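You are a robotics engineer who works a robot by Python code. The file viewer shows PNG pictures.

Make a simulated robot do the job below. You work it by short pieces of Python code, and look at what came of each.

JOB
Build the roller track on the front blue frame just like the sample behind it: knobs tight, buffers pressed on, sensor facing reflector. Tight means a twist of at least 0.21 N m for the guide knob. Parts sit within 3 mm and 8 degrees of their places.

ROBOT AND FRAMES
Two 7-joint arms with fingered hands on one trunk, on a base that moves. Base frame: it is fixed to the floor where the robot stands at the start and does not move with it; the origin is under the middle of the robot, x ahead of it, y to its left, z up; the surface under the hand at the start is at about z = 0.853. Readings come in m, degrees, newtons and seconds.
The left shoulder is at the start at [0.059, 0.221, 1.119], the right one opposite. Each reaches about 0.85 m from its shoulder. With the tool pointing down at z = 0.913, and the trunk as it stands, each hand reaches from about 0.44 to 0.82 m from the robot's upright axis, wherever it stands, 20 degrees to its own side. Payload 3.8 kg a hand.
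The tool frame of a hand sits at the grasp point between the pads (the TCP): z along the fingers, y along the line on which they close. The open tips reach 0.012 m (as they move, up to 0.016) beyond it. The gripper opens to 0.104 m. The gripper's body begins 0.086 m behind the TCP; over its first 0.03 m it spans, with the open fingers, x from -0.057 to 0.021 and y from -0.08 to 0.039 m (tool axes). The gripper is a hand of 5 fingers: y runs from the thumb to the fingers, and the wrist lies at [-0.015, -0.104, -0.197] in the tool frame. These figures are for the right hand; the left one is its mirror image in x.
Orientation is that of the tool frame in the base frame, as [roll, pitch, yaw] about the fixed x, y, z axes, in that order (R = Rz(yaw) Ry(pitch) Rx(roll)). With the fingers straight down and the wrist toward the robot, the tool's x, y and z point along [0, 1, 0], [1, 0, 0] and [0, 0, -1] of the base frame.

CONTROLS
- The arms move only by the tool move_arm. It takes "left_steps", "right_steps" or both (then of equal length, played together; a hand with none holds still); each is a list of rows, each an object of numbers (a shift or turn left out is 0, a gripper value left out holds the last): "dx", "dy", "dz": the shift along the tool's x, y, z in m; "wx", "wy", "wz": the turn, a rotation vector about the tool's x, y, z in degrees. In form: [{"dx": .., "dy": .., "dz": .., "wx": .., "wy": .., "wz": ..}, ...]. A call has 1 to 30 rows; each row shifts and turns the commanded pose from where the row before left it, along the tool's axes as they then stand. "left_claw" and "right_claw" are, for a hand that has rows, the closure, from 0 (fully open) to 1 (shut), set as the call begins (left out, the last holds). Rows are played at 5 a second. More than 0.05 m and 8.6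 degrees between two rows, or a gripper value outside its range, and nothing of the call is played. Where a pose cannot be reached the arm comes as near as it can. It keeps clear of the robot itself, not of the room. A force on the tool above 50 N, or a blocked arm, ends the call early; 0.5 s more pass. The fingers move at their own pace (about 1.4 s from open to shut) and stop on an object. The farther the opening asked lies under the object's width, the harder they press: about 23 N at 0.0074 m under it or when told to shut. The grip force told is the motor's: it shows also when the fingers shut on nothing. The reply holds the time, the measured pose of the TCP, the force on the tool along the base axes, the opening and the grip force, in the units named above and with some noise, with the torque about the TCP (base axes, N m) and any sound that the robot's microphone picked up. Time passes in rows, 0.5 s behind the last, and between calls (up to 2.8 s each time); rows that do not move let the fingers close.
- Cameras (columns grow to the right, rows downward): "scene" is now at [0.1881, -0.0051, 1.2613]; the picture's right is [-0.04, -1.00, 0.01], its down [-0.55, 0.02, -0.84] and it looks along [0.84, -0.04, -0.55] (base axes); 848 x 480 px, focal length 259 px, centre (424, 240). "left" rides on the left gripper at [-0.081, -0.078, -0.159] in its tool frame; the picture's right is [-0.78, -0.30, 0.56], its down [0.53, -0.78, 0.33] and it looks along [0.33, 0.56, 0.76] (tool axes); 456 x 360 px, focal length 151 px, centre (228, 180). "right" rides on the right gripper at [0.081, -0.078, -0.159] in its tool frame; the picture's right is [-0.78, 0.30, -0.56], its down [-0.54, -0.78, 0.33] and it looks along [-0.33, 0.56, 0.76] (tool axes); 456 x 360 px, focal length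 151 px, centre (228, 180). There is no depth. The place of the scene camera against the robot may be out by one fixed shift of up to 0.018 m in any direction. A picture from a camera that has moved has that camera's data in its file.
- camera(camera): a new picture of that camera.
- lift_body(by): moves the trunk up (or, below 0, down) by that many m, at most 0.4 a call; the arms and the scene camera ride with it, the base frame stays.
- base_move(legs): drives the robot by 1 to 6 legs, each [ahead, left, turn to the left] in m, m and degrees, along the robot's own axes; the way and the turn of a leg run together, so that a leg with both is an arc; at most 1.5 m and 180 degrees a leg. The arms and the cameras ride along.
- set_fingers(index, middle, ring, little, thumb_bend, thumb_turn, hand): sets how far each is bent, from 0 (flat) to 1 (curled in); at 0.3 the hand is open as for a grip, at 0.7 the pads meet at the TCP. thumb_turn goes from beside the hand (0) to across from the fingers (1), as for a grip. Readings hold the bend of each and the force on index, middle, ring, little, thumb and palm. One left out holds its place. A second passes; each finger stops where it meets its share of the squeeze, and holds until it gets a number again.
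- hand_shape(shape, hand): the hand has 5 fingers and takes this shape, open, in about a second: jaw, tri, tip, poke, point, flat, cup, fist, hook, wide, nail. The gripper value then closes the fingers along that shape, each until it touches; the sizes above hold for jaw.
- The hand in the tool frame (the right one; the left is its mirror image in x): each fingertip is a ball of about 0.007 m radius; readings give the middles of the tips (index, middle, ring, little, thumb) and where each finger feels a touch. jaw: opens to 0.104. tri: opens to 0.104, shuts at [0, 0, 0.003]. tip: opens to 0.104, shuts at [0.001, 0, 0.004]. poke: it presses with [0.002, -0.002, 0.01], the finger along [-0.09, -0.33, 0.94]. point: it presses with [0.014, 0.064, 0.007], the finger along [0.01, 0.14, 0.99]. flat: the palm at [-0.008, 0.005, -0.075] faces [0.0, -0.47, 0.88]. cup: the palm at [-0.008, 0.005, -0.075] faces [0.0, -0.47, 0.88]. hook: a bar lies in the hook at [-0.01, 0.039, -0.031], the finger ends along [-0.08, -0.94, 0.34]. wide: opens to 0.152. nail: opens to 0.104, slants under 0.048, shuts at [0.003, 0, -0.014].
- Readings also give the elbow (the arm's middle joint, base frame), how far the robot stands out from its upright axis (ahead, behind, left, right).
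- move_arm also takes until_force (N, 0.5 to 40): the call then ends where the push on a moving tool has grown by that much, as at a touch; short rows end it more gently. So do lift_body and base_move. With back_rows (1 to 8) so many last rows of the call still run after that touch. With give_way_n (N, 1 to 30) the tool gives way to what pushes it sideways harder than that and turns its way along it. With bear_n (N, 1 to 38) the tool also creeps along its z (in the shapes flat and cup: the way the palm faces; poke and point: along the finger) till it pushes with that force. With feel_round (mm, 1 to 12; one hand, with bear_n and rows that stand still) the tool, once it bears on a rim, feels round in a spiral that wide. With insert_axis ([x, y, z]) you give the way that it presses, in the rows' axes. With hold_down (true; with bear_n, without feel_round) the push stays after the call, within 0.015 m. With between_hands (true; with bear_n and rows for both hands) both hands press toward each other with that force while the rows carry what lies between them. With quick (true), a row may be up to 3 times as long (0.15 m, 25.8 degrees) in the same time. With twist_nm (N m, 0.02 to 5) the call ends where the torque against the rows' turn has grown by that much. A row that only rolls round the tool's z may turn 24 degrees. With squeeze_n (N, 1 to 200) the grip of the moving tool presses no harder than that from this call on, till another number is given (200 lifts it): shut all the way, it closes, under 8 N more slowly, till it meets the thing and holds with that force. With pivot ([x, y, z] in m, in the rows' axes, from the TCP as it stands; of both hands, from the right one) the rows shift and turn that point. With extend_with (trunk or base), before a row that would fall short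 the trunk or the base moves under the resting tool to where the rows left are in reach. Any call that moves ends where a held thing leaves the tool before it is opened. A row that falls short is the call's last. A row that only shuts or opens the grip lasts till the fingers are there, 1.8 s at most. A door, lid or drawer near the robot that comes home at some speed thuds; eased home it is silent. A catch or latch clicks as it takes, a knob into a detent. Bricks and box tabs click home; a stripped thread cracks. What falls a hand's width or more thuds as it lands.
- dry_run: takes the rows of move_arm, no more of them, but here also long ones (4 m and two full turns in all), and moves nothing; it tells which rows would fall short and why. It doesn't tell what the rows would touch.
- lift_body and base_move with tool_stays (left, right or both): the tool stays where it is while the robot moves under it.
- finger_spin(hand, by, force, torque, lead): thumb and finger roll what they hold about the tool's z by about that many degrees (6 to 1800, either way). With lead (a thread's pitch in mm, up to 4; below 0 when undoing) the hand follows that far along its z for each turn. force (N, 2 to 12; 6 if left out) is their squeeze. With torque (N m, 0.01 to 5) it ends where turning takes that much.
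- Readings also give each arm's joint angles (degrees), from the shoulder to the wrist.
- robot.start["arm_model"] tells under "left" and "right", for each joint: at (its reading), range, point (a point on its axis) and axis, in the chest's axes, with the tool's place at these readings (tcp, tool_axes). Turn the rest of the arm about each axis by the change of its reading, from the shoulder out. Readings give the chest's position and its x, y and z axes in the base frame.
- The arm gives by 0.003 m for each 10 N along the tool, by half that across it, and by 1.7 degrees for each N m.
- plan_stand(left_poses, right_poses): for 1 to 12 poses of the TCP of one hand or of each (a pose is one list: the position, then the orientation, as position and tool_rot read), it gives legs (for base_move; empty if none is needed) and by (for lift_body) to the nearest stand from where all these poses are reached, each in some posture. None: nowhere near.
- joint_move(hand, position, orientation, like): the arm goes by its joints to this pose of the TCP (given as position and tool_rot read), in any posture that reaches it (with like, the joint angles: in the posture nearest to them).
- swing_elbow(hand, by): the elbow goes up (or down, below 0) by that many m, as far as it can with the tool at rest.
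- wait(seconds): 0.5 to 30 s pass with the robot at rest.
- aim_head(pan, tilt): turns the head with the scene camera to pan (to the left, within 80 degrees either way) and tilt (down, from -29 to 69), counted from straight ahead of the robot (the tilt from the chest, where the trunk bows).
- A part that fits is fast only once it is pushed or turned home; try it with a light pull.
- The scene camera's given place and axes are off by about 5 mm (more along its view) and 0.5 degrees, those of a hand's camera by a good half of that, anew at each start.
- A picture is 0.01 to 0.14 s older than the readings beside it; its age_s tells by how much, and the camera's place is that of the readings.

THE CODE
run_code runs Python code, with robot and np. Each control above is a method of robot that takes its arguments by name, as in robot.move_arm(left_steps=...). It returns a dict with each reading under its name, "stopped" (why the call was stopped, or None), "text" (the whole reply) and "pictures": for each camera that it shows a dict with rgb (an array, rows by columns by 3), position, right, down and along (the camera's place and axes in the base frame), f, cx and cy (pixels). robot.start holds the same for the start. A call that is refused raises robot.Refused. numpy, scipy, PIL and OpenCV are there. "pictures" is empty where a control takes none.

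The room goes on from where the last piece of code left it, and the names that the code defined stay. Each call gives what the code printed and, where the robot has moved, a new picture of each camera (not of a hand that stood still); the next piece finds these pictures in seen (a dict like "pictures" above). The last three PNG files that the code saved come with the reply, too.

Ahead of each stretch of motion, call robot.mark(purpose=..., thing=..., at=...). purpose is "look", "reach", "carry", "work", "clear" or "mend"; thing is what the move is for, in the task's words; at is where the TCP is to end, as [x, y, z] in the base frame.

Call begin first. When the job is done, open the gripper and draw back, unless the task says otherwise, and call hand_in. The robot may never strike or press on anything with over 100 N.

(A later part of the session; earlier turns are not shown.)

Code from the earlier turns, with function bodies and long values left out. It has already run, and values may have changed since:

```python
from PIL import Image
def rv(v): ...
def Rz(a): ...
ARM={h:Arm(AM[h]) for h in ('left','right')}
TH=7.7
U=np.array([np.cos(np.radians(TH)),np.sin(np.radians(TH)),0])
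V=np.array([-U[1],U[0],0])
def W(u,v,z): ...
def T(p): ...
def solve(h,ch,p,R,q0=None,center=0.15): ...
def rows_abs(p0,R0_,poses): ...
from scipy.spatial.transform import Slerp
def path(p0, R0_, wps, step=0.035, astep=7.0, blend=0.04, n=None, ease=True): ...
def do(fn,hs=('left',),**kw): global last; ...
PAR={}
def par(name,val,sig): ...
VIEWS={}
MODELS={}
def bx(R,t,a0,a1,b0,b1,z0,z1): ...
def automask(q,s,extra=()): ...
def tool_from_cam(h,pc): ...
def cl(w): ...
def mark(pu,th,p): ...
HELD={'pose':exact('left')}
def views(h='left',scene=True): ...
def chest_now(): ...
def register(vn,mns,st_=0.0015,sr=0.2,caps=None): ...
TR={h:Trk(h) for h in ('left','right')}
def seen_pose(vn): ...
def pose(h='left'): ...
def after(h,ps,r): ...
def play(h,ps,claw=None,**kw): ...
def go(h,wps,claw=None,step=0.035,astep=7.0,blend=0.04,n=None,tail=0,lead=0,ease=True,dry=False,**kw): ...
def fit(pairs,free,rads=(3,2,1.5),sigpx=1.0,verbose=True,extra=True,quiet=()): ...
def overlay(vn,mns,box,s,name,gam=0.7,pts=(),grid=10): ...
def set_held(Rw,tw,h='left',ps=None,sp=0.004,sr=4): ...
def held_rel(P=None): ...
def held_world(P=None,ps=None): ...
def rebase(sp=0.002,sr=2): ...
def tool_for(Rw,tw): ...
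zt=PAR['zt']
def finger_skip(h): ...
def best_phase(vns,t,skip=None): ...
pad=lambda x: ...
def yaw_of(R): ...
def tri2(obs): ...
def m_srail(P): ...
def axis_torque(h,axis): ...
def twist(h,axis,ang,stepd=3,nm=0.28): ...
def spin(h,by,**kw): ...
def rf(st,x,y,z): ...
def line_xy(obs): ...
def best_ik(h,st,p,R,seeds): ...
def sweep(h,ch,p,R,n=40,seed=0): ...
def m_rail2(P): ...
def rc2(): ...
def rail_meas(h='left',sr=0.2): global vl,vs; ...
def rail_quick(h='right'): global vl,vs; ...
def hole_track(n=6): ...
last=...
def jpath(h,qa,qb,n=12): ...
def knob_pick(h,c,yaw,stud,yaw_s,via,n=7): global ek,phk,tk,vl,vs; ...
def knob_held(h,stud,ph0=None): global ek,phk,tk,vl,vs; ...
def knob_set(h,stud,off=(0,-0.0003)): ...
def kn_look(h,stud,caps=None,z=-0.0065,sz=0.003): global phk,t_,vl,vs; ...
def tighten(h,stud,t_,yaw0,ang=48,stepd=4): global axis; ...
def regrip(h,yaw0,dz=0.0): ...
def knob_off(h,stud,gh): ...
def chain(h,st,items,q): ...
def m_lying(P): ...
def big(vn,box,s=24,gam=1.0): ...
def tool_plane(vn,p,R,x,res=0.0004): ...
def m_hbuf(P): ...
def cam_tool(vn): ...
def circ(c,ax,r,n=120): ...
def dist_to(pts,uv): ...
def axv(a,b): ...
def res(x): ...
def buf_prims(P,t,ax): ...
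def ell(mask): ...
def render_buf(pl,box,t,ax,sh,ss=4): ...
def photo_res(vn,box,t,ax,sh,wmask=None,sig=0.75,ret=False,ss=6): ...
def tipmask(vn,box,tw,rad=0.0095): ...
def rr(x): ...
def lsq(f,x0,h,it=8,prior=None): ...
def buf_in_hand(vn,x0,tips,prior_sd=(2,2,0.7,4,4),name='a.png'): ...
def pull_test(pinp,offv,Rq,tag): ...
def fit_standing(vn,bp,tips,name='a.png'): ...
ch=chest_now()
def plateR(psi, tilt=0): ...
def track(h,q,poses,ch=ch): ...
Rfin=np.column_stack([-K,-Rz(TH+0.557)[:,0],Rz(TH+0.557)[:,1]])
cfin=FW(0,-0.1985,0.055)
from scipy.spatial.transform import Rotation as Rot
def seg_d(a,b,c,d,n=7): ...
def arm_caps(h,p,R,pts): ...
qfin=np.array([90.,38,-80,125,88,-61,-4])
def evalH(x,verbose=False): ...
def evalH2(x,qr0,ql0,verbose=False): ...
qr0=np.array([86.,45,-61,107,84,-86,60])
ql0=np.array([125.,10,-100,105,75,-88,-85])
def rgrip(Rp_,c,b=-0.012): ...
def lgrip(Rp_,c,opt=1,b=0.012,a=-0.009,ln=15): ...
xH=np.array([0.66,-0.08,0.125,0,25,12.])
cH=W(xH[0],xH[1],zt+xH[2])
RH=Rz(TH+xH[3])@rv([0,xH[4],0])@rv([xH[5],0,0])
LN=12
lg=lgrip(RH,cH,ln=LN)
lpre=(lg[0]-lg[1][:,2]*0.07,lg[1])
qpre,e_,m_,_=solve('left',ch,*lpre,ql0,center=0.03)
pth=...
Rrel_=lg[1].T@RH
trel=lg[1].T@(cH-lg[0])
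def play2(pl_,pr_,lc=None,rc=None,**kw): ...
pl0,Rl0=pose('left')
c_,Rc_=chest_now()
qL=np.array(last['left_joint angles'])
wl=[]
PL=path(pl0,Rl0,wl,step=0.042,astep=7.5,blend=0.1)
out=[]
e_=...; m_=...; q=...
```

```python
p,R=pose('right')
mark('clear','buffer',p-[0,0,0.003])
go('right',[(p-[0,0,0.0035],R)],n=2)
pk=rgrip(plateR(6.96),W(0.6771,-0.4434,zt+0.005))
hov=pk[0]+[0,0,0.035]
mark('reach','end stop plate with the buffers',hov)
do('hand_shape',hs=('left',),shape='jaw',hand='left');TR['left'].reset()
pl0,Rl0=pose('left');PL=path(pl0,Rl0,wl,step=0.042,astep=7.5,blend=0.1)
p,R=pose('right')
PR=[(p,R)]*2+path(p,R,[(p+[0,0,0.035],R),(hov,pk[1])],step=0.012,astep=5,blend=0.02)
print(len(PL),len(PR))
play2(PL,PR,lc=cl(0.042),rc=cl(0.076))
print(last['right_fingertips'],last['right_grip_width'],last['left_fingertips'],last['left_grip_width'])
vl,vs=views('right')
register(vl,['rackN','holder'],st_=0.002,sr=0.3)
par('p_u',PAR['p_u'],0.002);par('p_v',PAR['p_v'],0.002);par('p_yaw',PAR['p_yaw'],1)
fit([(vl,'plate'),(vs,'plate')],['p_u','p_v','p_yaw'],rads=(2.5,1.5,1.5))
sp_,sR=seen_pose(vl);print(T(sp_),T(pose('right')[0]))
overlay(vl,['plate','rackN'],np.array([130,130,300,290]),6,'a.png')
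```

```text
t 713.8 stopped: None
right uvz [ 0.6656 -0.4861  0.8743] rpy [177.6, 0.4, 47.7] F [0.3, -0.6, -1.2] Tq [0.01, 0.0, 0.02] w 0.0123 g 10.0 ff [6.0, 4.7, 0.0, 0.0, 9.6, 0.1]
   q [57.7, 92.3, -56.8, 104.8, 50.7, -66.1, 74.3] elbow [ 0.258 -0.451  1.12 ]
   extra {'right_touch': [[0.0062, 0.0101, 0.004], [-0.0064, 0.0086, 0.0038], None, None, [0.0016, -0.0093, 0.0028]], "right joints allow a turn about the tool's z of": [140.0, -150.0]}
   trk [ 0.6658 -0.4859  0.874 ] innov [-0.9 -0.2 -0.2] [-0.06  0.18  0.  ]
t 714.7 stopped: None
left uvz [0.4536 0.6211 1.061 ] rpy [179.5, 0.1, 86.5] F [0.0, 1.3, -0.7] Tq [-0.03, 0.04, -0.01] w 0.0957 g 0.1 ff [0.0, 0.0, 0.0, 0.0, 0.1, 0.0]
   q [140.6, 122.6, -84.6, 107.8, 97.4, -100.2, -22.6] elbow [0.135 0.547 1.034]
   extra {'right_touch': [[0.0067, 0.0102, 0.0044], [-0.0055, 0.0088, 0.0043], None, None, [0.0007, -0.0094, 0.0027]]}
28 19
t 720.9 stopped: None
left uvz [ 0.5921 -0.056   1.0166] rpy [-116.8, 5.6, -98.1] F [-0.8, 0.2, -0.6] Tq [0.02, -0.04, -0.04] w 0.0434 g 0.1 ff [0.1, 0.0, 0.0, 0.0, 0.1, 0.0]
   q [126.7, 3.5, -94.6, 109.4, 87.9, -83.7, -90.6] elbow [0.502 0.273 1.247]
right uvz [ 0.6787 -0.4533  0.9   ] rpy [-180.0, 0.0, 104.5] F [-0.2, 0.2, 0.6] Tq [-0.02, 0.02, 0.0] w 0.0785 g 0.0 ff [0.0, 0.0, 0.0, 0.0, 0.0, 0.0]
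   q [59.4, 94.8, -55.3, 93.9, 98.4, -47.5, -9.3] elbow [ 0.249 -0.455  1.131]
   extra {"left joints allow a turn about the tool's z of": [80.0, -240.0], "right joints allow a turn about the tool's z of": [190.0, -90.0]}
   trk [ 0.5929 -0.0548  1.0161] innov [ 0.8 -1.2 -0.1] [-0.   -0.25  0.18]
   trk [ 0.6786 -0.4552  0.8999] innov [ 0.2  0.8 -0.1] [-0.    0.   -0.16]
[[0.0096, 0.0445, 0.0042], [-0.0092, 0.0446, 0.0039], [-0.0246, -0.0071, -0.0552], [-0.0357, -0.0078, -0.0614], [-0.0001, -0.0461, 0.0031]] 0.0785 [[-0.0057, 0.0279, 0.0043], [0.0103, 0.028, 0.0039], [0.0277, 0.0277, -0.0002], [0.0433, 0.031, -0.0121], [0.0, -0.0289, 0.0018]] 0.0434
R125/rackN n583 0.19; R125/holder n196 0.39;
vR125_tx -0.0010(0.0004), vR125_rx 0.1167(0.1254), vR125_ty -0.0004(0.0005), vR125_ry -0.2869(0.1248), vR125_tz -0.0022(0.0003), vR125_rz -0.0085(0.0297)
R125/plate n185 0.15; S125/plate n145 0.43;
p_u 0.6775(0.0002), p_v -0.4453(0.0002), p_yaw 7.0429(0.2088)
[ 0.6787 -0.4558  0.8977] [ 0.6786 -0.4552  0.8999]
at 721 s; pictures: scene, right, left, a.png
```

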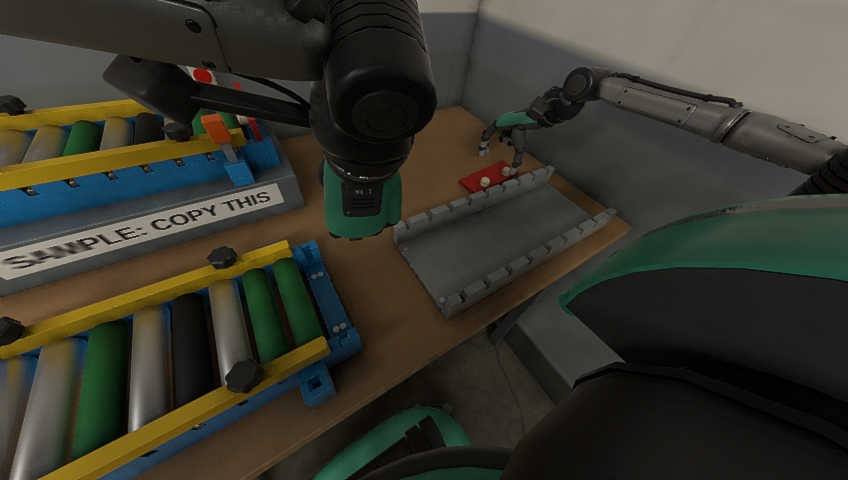

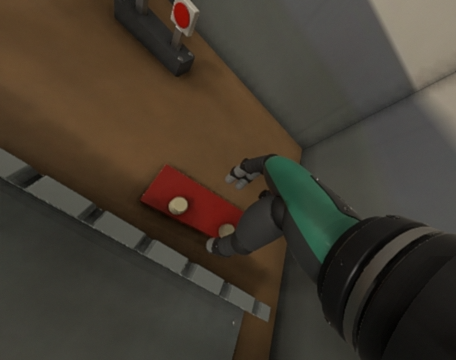

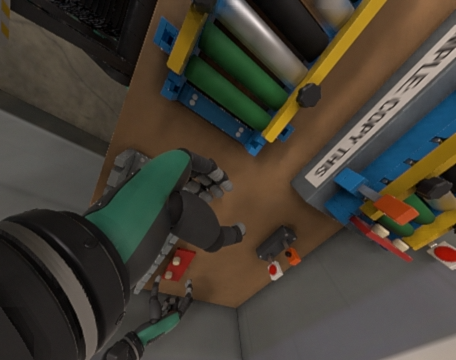

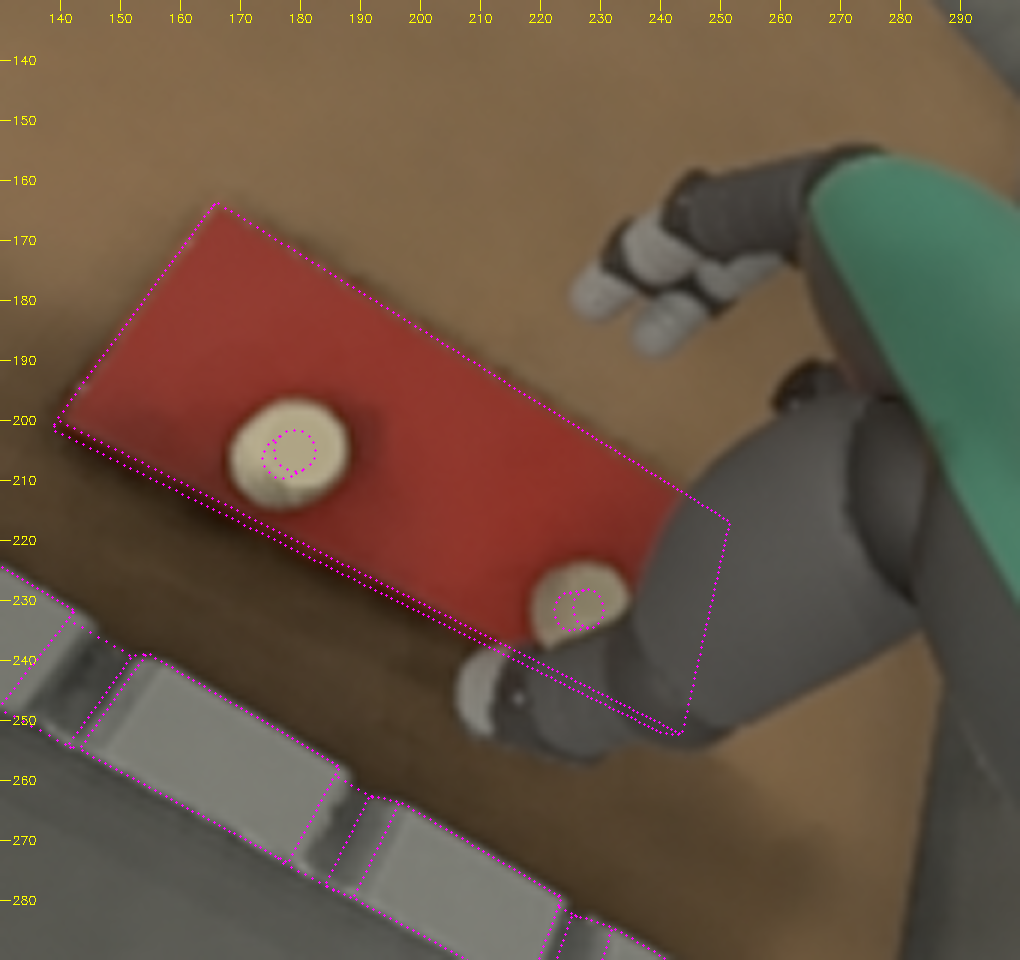

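```python
off=sp_-pose('right')[0]
pk=rgrip(plateR(PAR['p_yaw']),W(PAR['p_u'],PAR['p_v'],zt+0.004))
tg=pk[0]-off*[1,1,0]+pk[1][:,1]*0.0005
mark('reach','end stop plate with the buffers',tg)
go('right',[(tg+[0,0,0.011],pk[1])],claw=cl(0.071),step=0.012)
r=go('right',[(tg-[0,0,0.007],pk[1])],step=0.003,until_force=5,ease=False,tail=1)
print(last['right_fingertips'],last['right_grip_width'],T(np.array(last['right_position']))[2]-zt,last.get('right_touch'))
vl,vs=views('right')
register(vl,['rackN','holder','plate'],st_=0.002,sr=0.3)
sp_,sR=seen_pose(vl)
tips=np.array(last['right_fingertips']);tw=[sp_+sR@t for t in tips[[0,1,4]]];Rp_=plateR(PAR['p_yaw']);print([(Rp_.T@(t-W(PAR['p_u'],PAR['p_v'],zt))*1000).round(1) for t in tw])
overlay(vl,['plate'],np.array([180,160,270,260]),10,'a.png',pts=tw)
overlay(vs,[],np.array([450,130,530,200]),12,'b.png',pts=tw)
```

```text
t 722.1 stopped: None
right uvz [ 0.6787 -0.4561  0.8754] rpy [-180.0, 0.0, 104.5] F [-0.9, -0.6, -0.6] Tq [-0.03, 0.0, 0.0] w 0.073 g 0.0 ff [0.0, 0.2, 0.0, 0.1, 0.0, 0.0]
   q [57.6, 94.0, -57.1, 93.1, 98.5, -43.9, -10.3] elbow [ 0.253 -0.453  1.127]
   extra {"right joints allow a turn about the tool's z of": [190.0, -90.0]}
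   trk [ 0.6793 -0.4565  0.8749] innov [-0.6  0.   0.1] [-0.    0.   -0.24]
t 724.2 stopped: stopped in row 8 (right hand): the force on the tool changed by as much as was asked; the commanded pose now lies on the row's line, as far along as the tool got
right uvz [ 0.6785 -0.4554  0.8615] rpy [179.8, 0.1, 104.5] F [0.6, 1.1, 1.7] Tq [-0.02, -0.06, -0.01] w 0.073 g 0.1 ff [0.1, 1.1, 0.1, 0.1, 0.2, 0.1]
   q [56.4, 93.5, -58.0, 92.8, 98.4, -41.4, -10.6] elbow [ 0.256 -0.451  1.126]
   extra {'right_touch': [None, [-0.0127, 0.0423, 0.0126], None, None, None], "right joints allow a turn about the tool's z of": [190.0, -90.0], 'stopped in row 8 (right hand)': "the force on the tool changed by as much as was asked; the commanded pose now lies on the row's line, as far along as the tool got"}
   trk [ 0.6791 -0.4563  0.8611] innov [-0.8  0.5 -0.4] [-0.08 -0.21 -0.23]
[[0.0093, 0.0434, 0.0045], [-0.0082, 0.0414, 0.0045], [-0.0246, -0.0071, -0.0552], [-0.0357, -0.0078, -0.0614], [0.0006, -0.0437, 0.0036]] 0.073 0.008125470370569432 [None, [-0.0127, 0.0423, 0.0126], None, None, None]
R126/rackN n628 0.21; R126/holder n124 0.39; R126/plate n154 0.20;
vR126_tx 0.0009(0.0002), vR126_rx 0.1164(0.1113), vR126_ty -0.0001(0.0003), vR126_ry -0.2576(0.1032), vR126_tz -0.0016(0.0003), vR126_rz 0.0252(0.0286)
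[array([44.9, -2.5,  2. ]), array([ 42.8, -20. ,   2. ]), array([-42.2, -10.8,   1.9])]
at 724 s; pictures: scene, right, a.png, b.png
```

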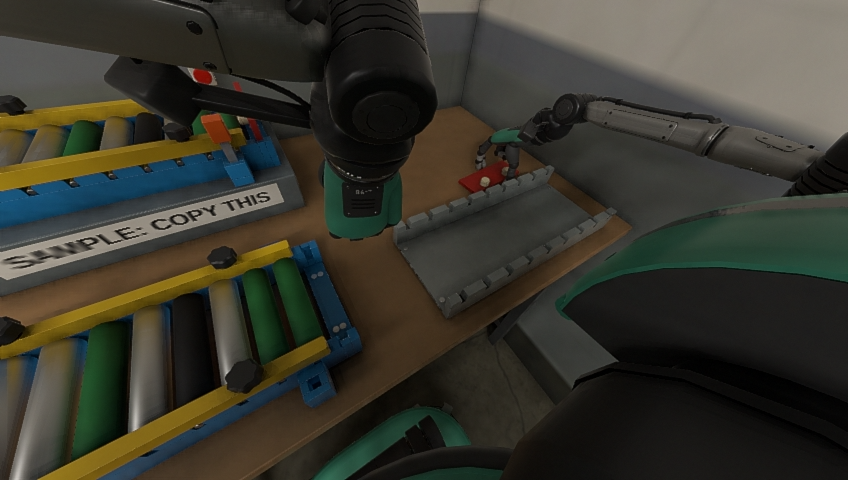

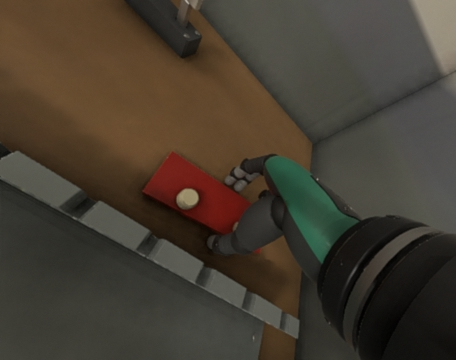

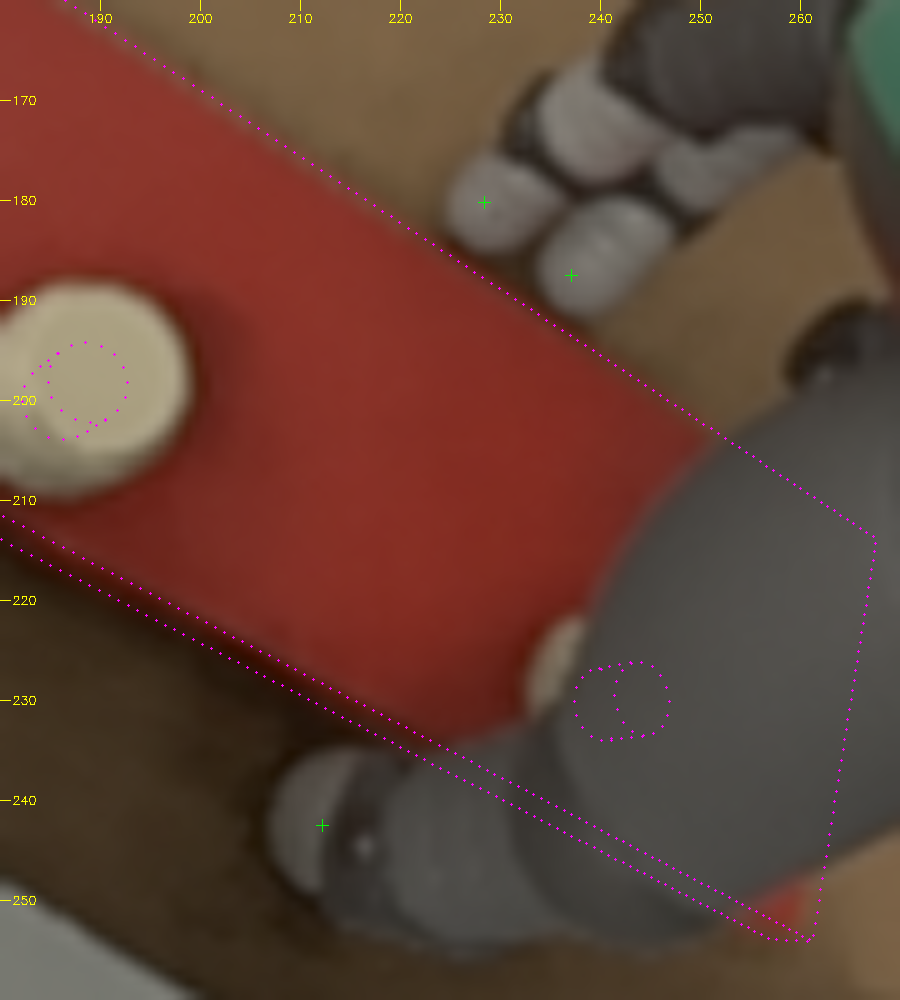

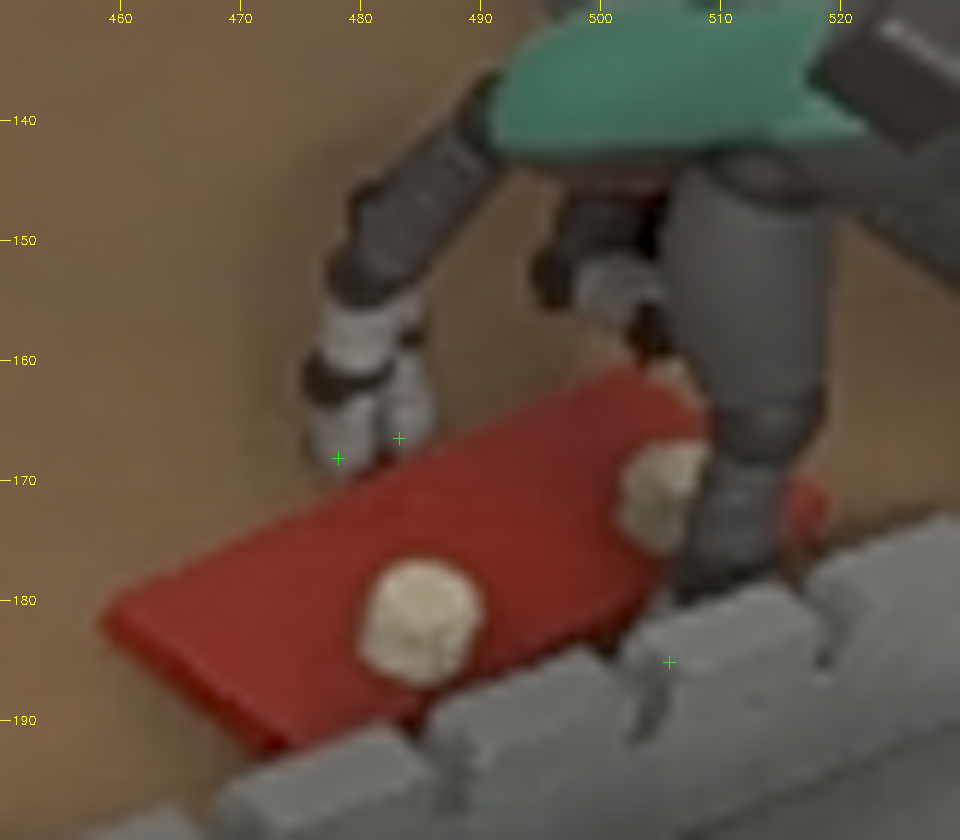

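```python
mark('reach','end stop plate with the buffers',pose('right')[0])
r=do('move_arm',hs=('right',),right_steps=[{'dz':0.0}]*7,right_claw=1.0,squeeze_n=20,bear_n=3);TR['right'].reset()
print(last['right_fingertips'],last['right_grip_width'],last['right_finger forces'],last.get('right_touch'))
v0,_=views('right');a0=overlay(v0,[],np.array([130,140,270,260]),5,None)
p,R=pose('right')
mark('carry','end stop plate with the buffers',p+[0,0,0.012])
go('right',[(p+[0,0,0.012],R)],step=0.004,tail=3)
print(last['right_fingertips'],last['right_grip_width'],last['right_finger forces'],last.get('right_touch'))
vl,vs=views('right');a1=overlay(vl,[],np.array([130,140,270,260]),5,None)
Image.fromarray(np.hstack([a0,a1])).save('a.png')
overlay(vs,['plate'],np.array([450,130,530,200]),12,'b.png')
```

```text
t 726.4 stopped: None
right uvz [ 0.6788 -0.4557  0.8615] rpy [179.8, 0.1, 104.5] F [0.2, 1.0, 2.5] Tq [0.04, 0.0, -0.02] w 0.0514 g 19.6 ff [11.9, 10.3, 0.0, 0.0, 21.2, 0.1]
   q [56.4, 93.4, -58.0, 92.6, 98.4, -41.5, -10.6] elbow [ 0.253 -0.452  1.126]
   extra {'left_mean force': [0.0, 0.0, -0.24], 'right_mean force': [0.21, -0.09, 2.92], 'right_touch': [[0.0101, 0.0278, 0.0057], [-0.0074, 0.0282, 0.0045], None, None, [0.0004, -0.033, 0.0033]], "right joints allow a turn about the tool's z of": [190.0, -90.0]}
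[[0.0095, 0.0312, 0.0044], [-0.0084, 0.0316, 0.0041], [-0.0249, -0.0076, -0.0633], [-0.0361, -0.008, -0.0675], [-0.0003, -0.0362, 0.0032]] 0.0514 [11.9, 10.3, 0.0, 0.0, 21.2, 0.1] [[0.0101, 0.0278, 0.0057], [-0.0074, 0.0282, 0.0045], None, None, [0.0004, -0.033, 0.0033]]
t 728.9 stopped: None
right uvz [ 0.6783 -0.456   0.8724] rpy [179.8, 0.1, 104.6] F [0.3, -1.4, -2.6] Tq [-0.06, -0.02, -0.02] w 0.0504 g 20.2 ff [10.0, 10.2, 0.0, 0.1, 20.0, 0.0]
   q [56.9, 94.1, -57.0, 93.4, 98.4, -42.9, -10.1] elbow [ 0.251 -0.45   1.127]
   extra {'left_mean force': [0.05, -0.04, -0.08], 'right_mean force': [0.11, -0.11, -2.77], 'right_touch': [[0.0094, 0.0284, 0.004], [-0.0073, 0.0285, 0.0037], None, None, [0.0002, -0.0319, 0.0031]], "right joints allow a turn about the tool's z of": [190.0, -90.0]}
   trk [ 0.6786 -0.456   0.8728] innov [-0.6  0.3 -0.8] [-0.12  0.04  0.12]
[[0.0095, 0.0312, 0.0044], [-0.0084, 0.0316, 0.0041], [-0.0243, -0.004, -0.0659], [-0.0365, -0.0048, -0.0696], [-0.0003, -0.0362, 0.0032]] 0.0504 [10.0, 10.2, 0.0, 0.1, 20.0, 0.0] [[0.0094, 0.0284, 0.004], [-0.0073, 0.0285, 0.0037], None, None, [0.0002, -0.0319, 0.0031]]
at 729 s; pictures: scene, right, a.png, b.png
```

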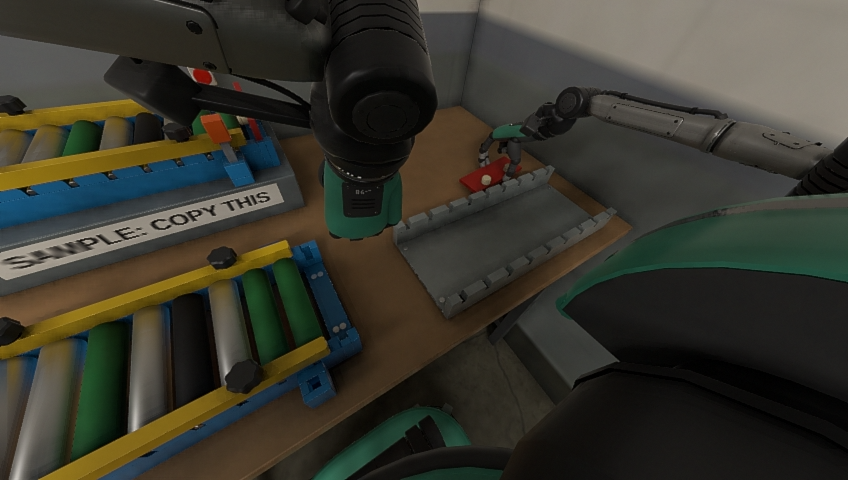

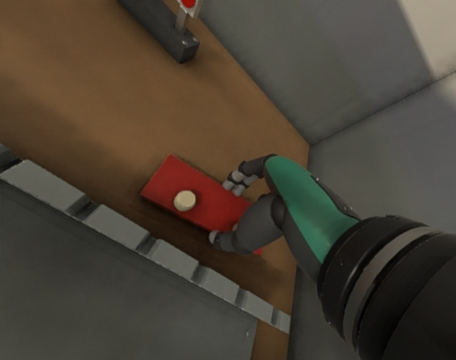

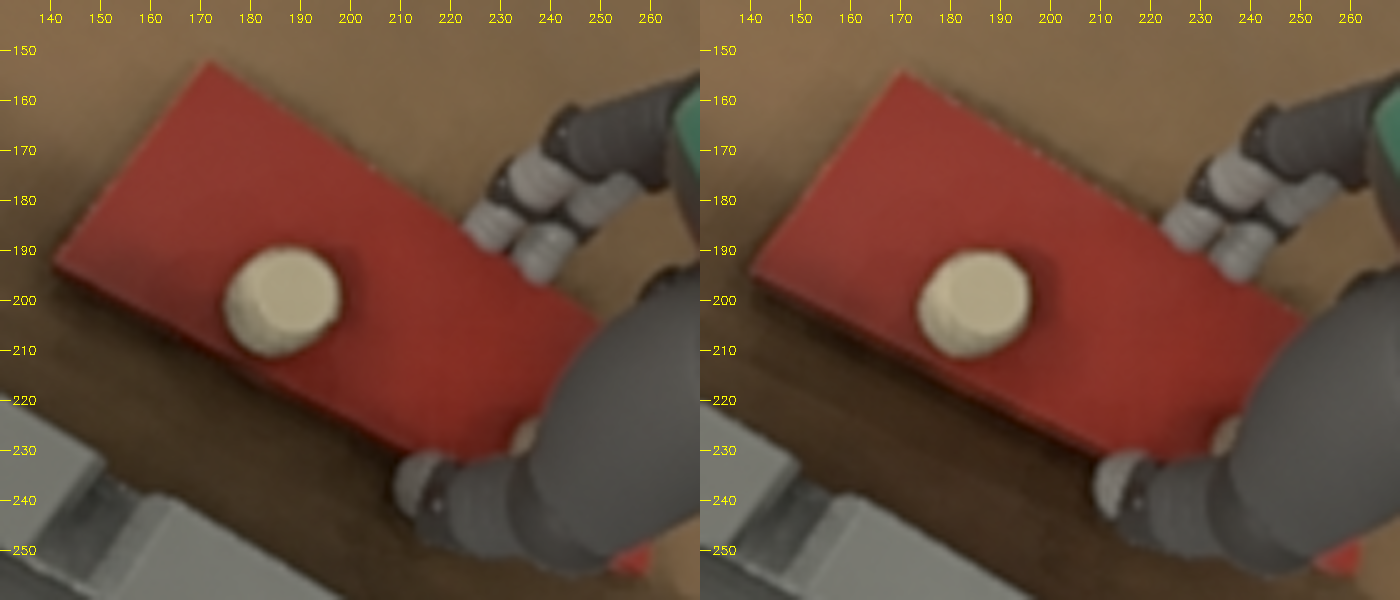

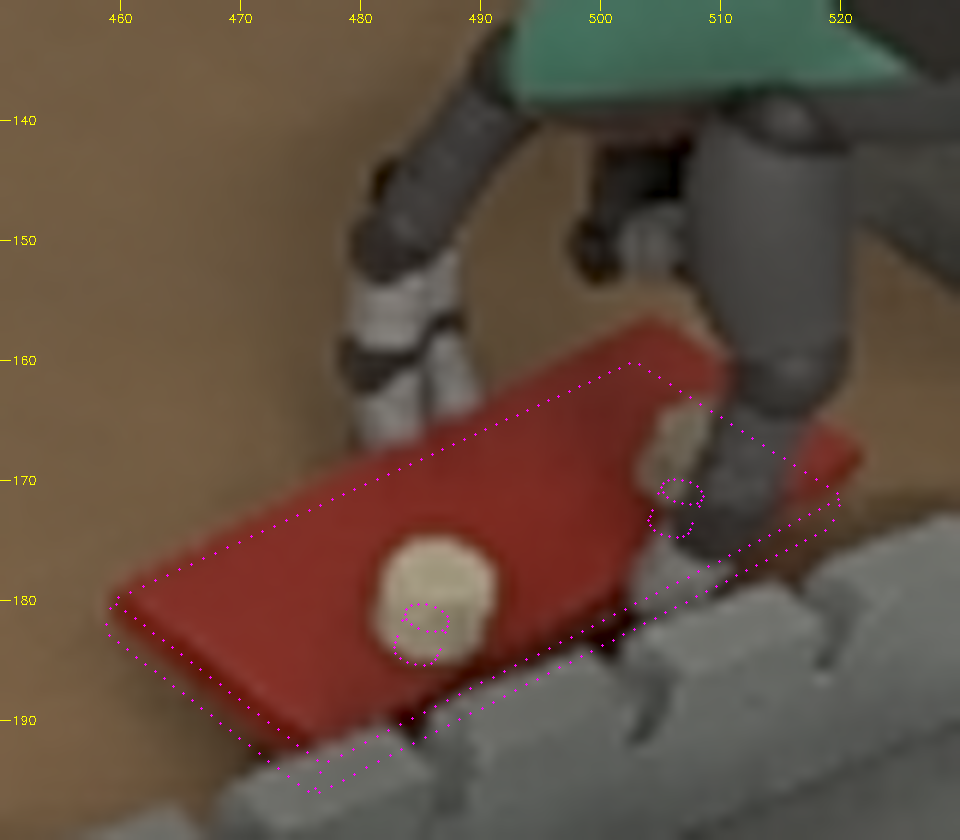

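```python
par('q_t',0.0098,0.0005);par('q_l',0.082,0.001);par('q_w',0.030,0.001)
def hplate_prims(P,R,t):
    o=[bx(R,t,-P['q_w'],P['q_w'],-P['q_l'],P['q_l'],-P['q_t']/2,P['q_t']/2)]
    for s in (-1,1):
        c=t+R@np.array([-0.0152,s*0.04,P['q_t']/2]);o.append(('cyl',c,c+R[:,2]*0.0122,0.0099))
    return o
def m_hplate(P):
    R,t=held_world(P);return hplate_prims(P,R,t)
MODELS['hplate']=(m_hplate,None)
def fit_hplate(vn,h,rads=(4,2.5,1.5,1.5),extra=(),verbose=False):
    HELD['pose']=seen_pose(vn) if 'v%s_tx'%vn in PAR else tool_from_cam(h,VIEWS[vn])
    rebase(0.003,4)
    fit([(vn,'hplate')]+[(e_,'hplate') for e_ in extra],['j_*'],rads=rads,verbose=verbose)
    Rr,tr=held_rel();return Rr,tr
ps0=tool_from_cam('right',VIEWS[v0])
set_held(plateR(PAR['p_yaw']),W(PAR['p_u'],PAR['p_v'],0.8565),'right',ps=ps0)
R00=np.array([[0,1,0],[1,0,0],[0,0,-1.]])
def rep(vn):
    Rr,tr=fit_hplate(vn,'right',verbose=True);print(vn,'t',(tr*1000).round(1),'rot(tool xyz)',np.degrees(Rot.from_matrix(Rr@R00.T).as_rotvec()).round(2))
rep(v0);rep(vl)
overlay(vl,['hplate'],np.array([130,140,270,260]),8,'a.png')
do('wait',hs=('right',),seconds=1.0)
vl,vs=views('right');rep(vl)
Rw,tw_=held_world();print([round(T(tw_+Rw@[a,b,-0.005])[2]-0.8505,4) for a in (-.03,.03) for b in (-.082,.082)])
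```

```text
R127/hplate n188 0.17;
j_tx 0.0120(0.0002), j_rx -0.1369(0.8763), j_ty -0.0028(0.0007), j_ry -0.9883(0.8265), j_tz 0.0052(0.0014), j_rz 0.9094(0.3971)
R127 t [12.  -2.8  5.2] rot(tool xyz) [ 0.2  -1.15  0.62]
R128/hplate n198 0.21;
j_tx 0.0121(0.0002), j_rx -1.1675(0.8209), j_ty -0.0023(0.0005), j_ry -2.7885(0.8553), j_tz 0.0067(0.0012), j_rz -0.4797(0.3871)
R128 t [12.1 -2.3  6.7] rot(tool xyz) [-0.99 -3.93  0.16]
t 729.9 stopped: None
right uvz [ 0.6783 -0.4562  0.8725] rpy [179.8, 0.1, 104.5] F [-1.3, -0.2, -3.3] Tq [-0.03, -0.01, 0.0] w 0.0504 g 19.8 ff [9.9, 10.2, 0.0, 0.1, 20.0, 0.0]
   q [56.9, 94.1, -57.0, 93.4, 98.4, -42.9, -10.1] elbow [ 0.251 -0.45   1.127]
   extra {'left_mean force': [-0.18, -0.07, 0.1], 'right_mean force': [-0.29, -0.1, -2.72], 'right_touch': [[0.0087, 0.0278, 0.0043], [-0.0087, 0.0273, 0.0041], None, None, [-0.0005, -0.0318, 0.0036]]}
R129/hplate n197 0.21;
j_tx 0.0120(0.0002), j_rx -0.2946(0.8391), j_ty -0.0021(0.0005), j_ry -0.0119(0.8496), j_tz 0.0071(0.0012), j_rz 0.0137(0.3844)
R129 t [12.  -2.1  7.1] rot(tool xyz) [-1.28 -3.94  0.18]
[np.float64(0.0146), np.float64(0.0035), np.float64(0.0162), np.float64(0.0051)]
at 730 s; pictures: scene, a.png
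```

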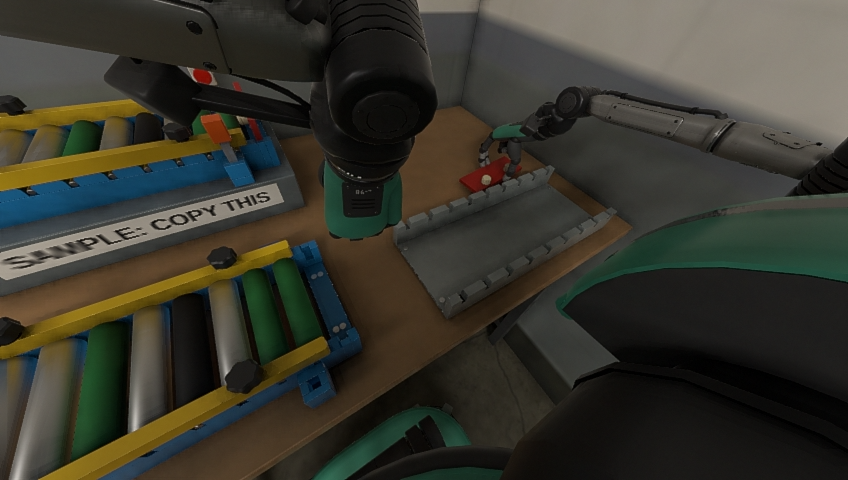

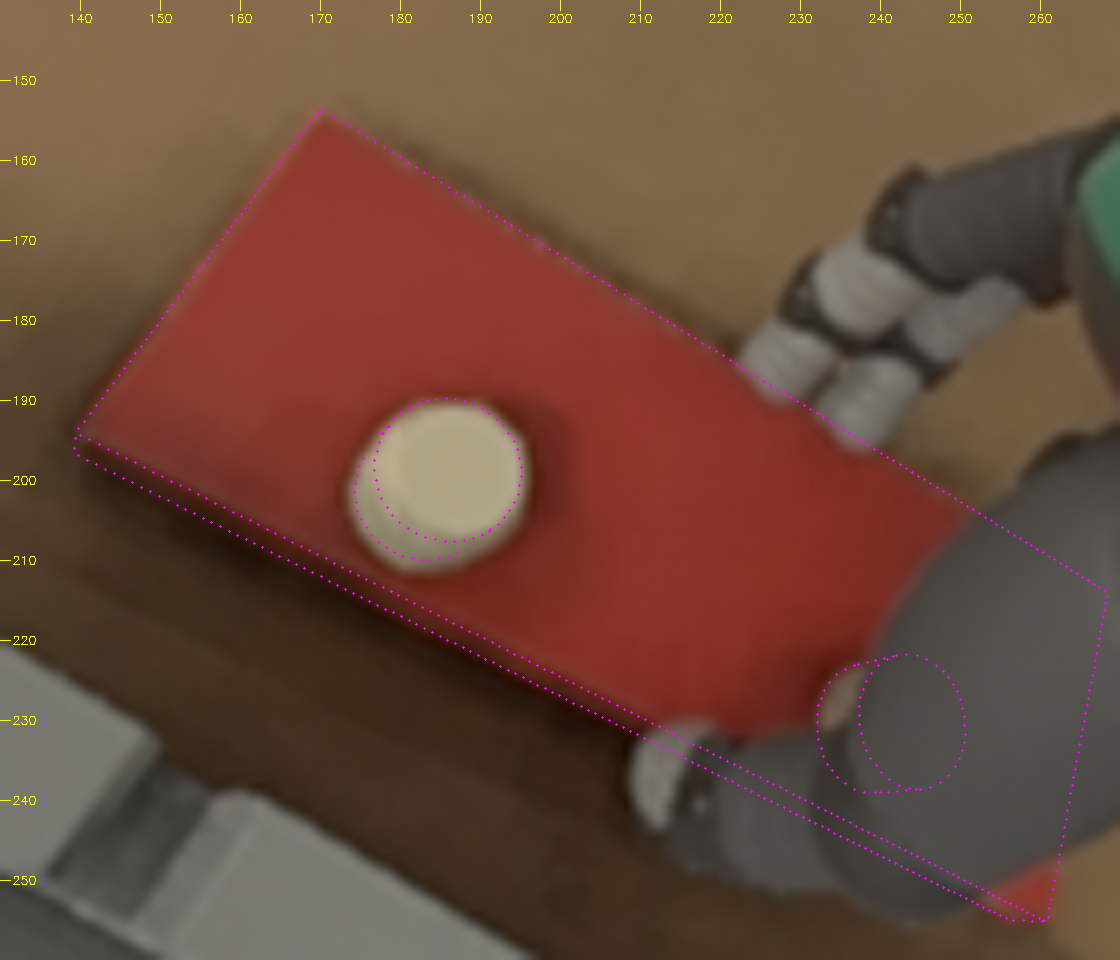

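```python
pH,RtH=tool_for(RH,cH)
p,R=pose('right')
mark('carry','end stop plate with the buffers',pH)
wps=[(p+[0,0,0.06]+V*0.02,R),(pH-V*0.12+U*0.012-[0,0,0.01],Rot.from_matrix(R)),(pH,RtH)]
sl=Slerp([0,1],Rot.from_matrix(np.array([R,RtH])))
wps[1]=(wps[1][0],sl(0.8).as_matrix())
ps=path(p,R,wps,step=0.024,astep=4,blend=0.06);print(len(ps))
print(robot.dry_run(right_steps=rows_abs(p,R,ps))['text'])
play('right',ps)
print(last['right_fingertips'],last['right_grip_width'],last['right_finger forces'],last.get('right_touch'))
vr,vs=views('right');rep(vr)
vL=views('left',scene=False)[0]
HELD['pose']=tool_from_cam('right',VIEWS[vr])
overlay(vL,['hplate'],np.array([150,130,330,330]),5,'a.png')
overlay(vr,['hplate'],np.array([110,130,290,300]),5,'b.png')
```

```text
20
every row is in reach
right fingertips at the last pose, as now bent (base frame): [[0.698, 0.01, 0.965], [0.698, -0.006, 0.961], [0.698, -0.042, 1.033], [0.7, -0.055, 1.034], [0.637, -0.007, 0.994]]
t 734.2 stopped: None
right uvz [ 0.6659 -0.0936  0.9809] rpy [-153.0, -14.3, 91.2] F [1.2, 0.5, -2.1] Tq [-0.01, 0.01, -0.01] w 0.0503 g 20.3 ff [10.8, 10.5, 0.0, 0.0, 19.9, 0.1]
   q [79.0, 50.6, -51.5, 106.1, 82.3, -97.1, 56.9] elbow [ 0.437 -0.368  1.062]
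   extra {'right_touch': [[0.0081, 0.0283, 0.0037], [-0.0084, 0.0275, 0.0044], None, None, [-0.0004, -0.0313, 0.0034]], "right joints allow a turn about the tool's z of": [110.0, -130.0]}
   trk [ 0.6646 -0.0935  0.9802] innov [ 2.1 -0.2 -0.4] [-0.19 -0.1   0.23]
[[0.0078, 0.0324, 0.0044], [-0.0084, 0.0316, 0.0041], [-0.0243, -0.004, -0.0659], [-0.0365, -0.0048, -0.0696], [-0.0003, -0.0362, 0.0032]] 0.0503 [10.8, 10.5, 0.0, 0.0, 19.9, 0.1] [[0.0081, 0.0283, 0.0037], [-0.0084, 0.0275, 0.0044], None, None, [-0.0004, -0.0313, 0.0034]]
R130/hplate n193 0.29;
j_tx 0.0119(0.0002), j_rx 2.2502(0.8830), j_ty -0.0018(0.0006), j_ry -1.2192(0.8848), j_tz 0.0080(0.0013), j_rz 0.2297(0.5110)
R130 t [11.9 -1.8  8. ] rot(tool xyz) [ 0.97 -5.17  0.32]
at 734 s; pictures: scene, right, a.png, b.png
```

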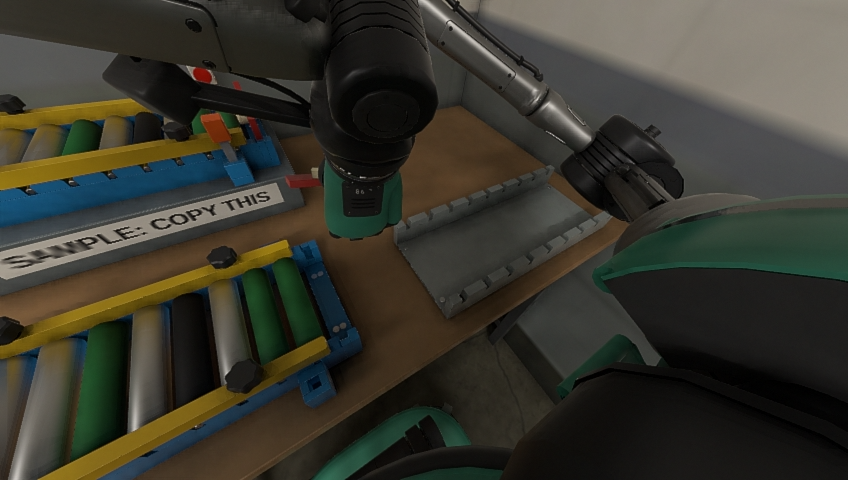

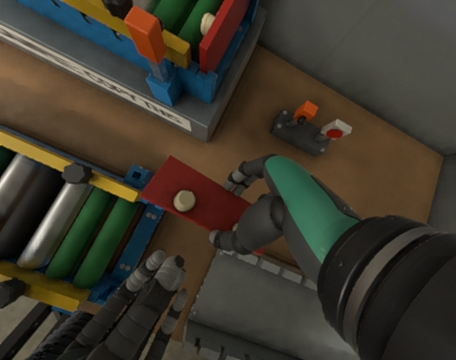

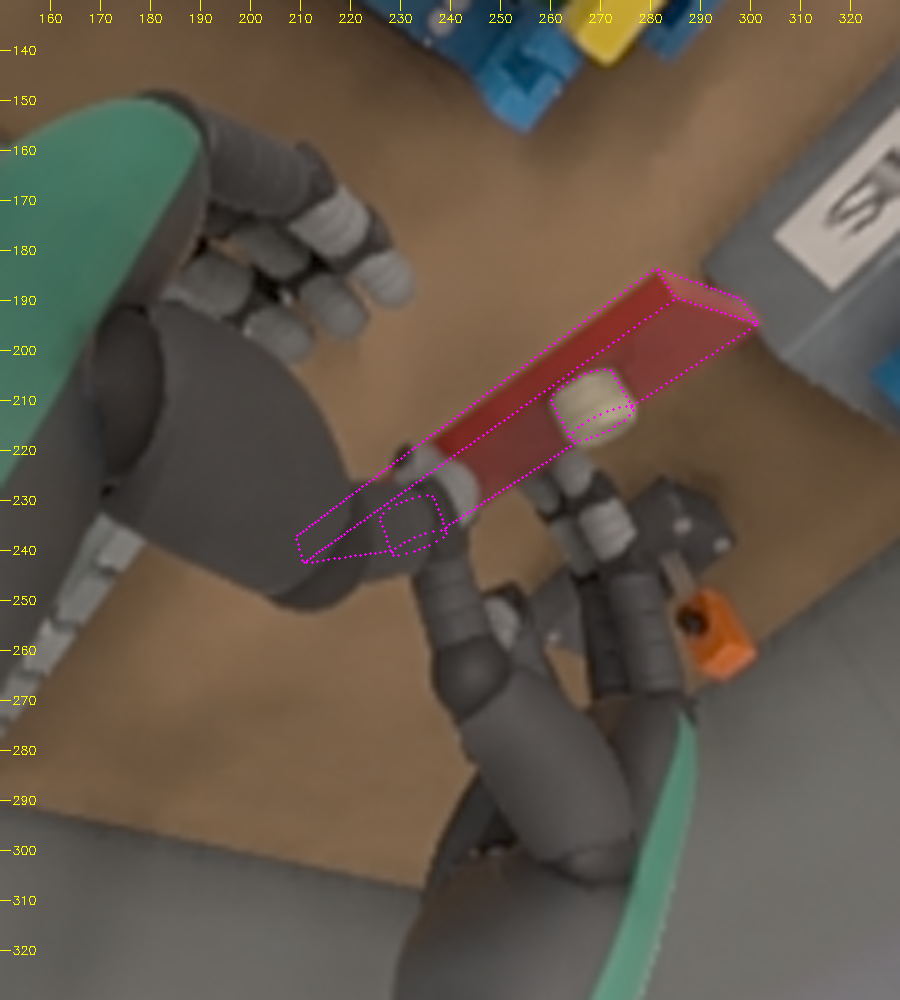

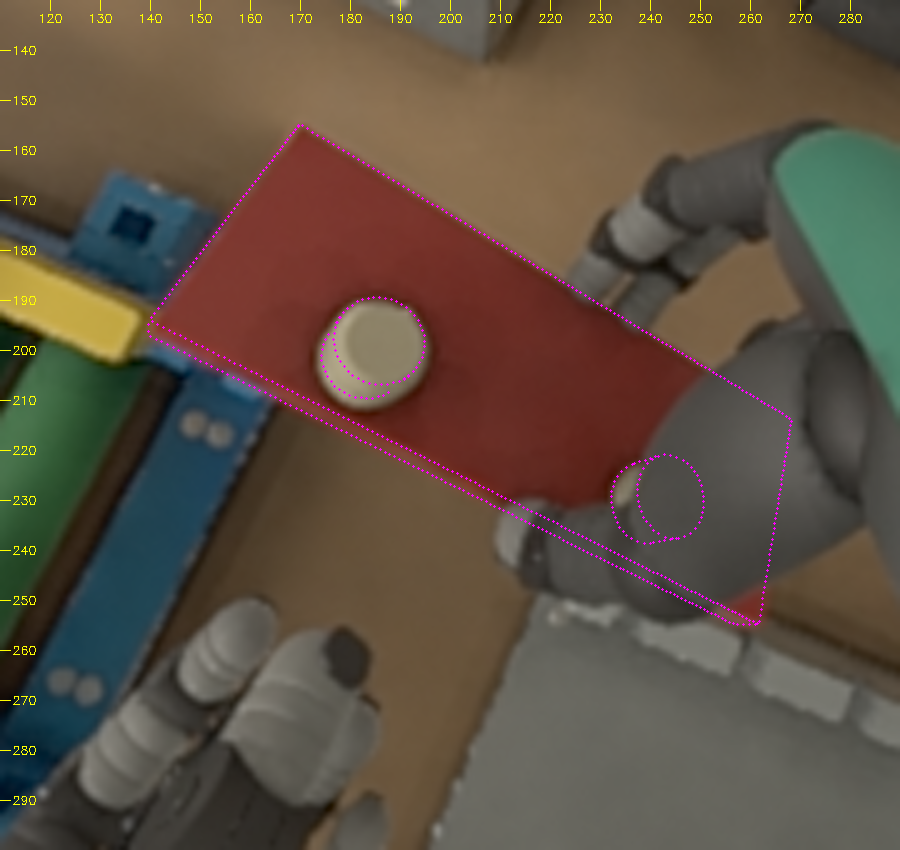

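```python
VIEWS[vL]['mask']=automask(VIEWS[vL],last)
rebase(0.003,3);fit([(vr,'hplate'),(vL,'hplate')],['j_*'],rads=(2.5,1.5,1.5))
Rw,tw_=held_world();print(T(tw_),np.degrees(Rot.from_matrix(RH.T@Rw).as_rotvec()).round(2))
lg=lgrip(Rw,tw_,ln=LN,b=0.012,a=-0.009)
mark('reach','end stop plate with the buffers',lg[0])
r=go('left',[(lg[0]-lg[1][:,2]*0.035,lg[1])],claw=cl(0.034),step=0.014,tail=0)
r=go('left',[lg],step=0.006,until_force=2.5)
print(last['left_fingertips'],last['left_grip_width'],last['left_finger forces'],last['right_finger forces'])
vr,vs=views('right');rep(vr)
vL=views('left',scene=False)[0]
rebase(0.003,3);fit([(vr,'hplate'),(vL,'hplate')],['j_*'],rads=(2.5,1.5,1.5))
Rw,tw_=held_world();pl_,Rl_=tool_from_cam('left',VIEWS[vL])
print('left tips in plate frame',[(Rw.T@(pl_+Rl_@t-tw_)*1000).round(1) for t in np.array(last['left_fingertips'])])
overlay(vL,['hplate'],np.array([150,130,330,300]),5,'a.png')
overlay(vr,[],np.array([110,130,290,300]),5,'b.png')
```

```text
R130/hplate n195 0.26; L131/hplate n132 0.29;
j_tx 0.0120(0.0002), j_rx 0.6546(0.4009), j_ty -0.0023(0.0003), j_ry -0.4214(0.4370), j_tz 0.0067(0.0004), j_rz 0.2845(0.3466)
[ 0.6617 -0.0805  0.9776] [-1.9   2.94 -0.17]
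t 735.7 stopped: None
left uvz [ 0.6251 -0.061   1.0002] rpy [-119.4, 3.3, -97.2] F [-0.1, -0.4, 0.0] Tq [-0.01, -0.02, 0.02] w 0.0328 g 0.0 ff [0.1, 0.0, 0.1, 0.0, 0.0, 0.0]
   q [123.0, 3.4, -96.0, 102.8, 87.5, -81.4, -95.3] elbow [0.51  0.27  1.231]
   extra {'right_touch': [[0.008, 0.0272, 0.0038], [-0.0075, 0.0285, 0.0041], None, None, [-0.0005, -0.0325, 0.0027]], "left joints allow a turn about the tool's z of": [120.0, -230.0]}
   trk [ 0.6252 -0.0618  1.0005] innov [ 0.4 -0.  -0.8] [ 0.01 -0.05  0.08]
t 737.7 stopped: None
left uvz [ 0.6528 -0.0688  0.9846] rpy [-119.4, 3.3, -97.1] F [-0.3, 0.2, -0.4] Tq [0.02, 0.01, -0.01] w 0.0328 g 0.0 ff [0.0, 0.1, 0.1, 0.1, 0.0, 0.0]
   q [120.4, 1.8, -98.0, 97.2, 85.4, -79.5, -98.9] elbow [0.514 0.261 1.215]
   extra {'right_touch': [[0.0079, 0.0283, 0.0043], [-0.0077, 0.0278, 0.0039], None, None, [0.0008, -0.0321, 0.0026]], "left joints allow a turn about the tool's z of": [120.0, -220.0]}
   trk [ 0.6546 -0.0687  0.9841] innov [-0.4 -0.1  1.1] [ 0.01 -0.05  0.18]
[[-0.0055, 0.0234, 0.0043], [0.0106, 0.0243, 0.0042], [0.0279, 0.025, 0.0006], [0.0433, 0.0266, -0.0113], [-0.0001, -0.0248, 0.0034]] 0.0328 [0.0, 0.1, 0.1, 0.1, 0.0, 0.0] [10.7, 10.4, 0.1, 0.1, 19.9, 0.1]
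R132/hplate n159 0.21;
j_tx 0.0120(0.0002), j_rx -0.8344(0.9191), j_ty -0.0025(0.0006), j_ry -0.2844(0.8170), j_tz 0.0070(0.0012), j_rz 0.1318(0.4496)
R132 t [12.  -2.5  7. ] rot(tool xyz) [ 0.81 -5.87  0.75]
R132/hplate n160 0.28; L133/hplate n159 0.37;
j_tx 0.0124(0.0002), j_rx 0.4075(0.3548), j_ty -0.0029(0.0004), j_ry -0.3420(0.5148), j_tz 0.0060(0.0005), j_rz 0.3103(0.3496)
left tips in plate frame [array([ -2.7,  16.3, -23. ]), array([ -5.9,   0.6, -24. ]), array([-12.9, -15.7, -24.8]), array([-27.6, -28.4, -26.4]), array([-4.2, 10.8, 25.2])]
at 738 s; pictures: scene, left, a.png, b.png
```

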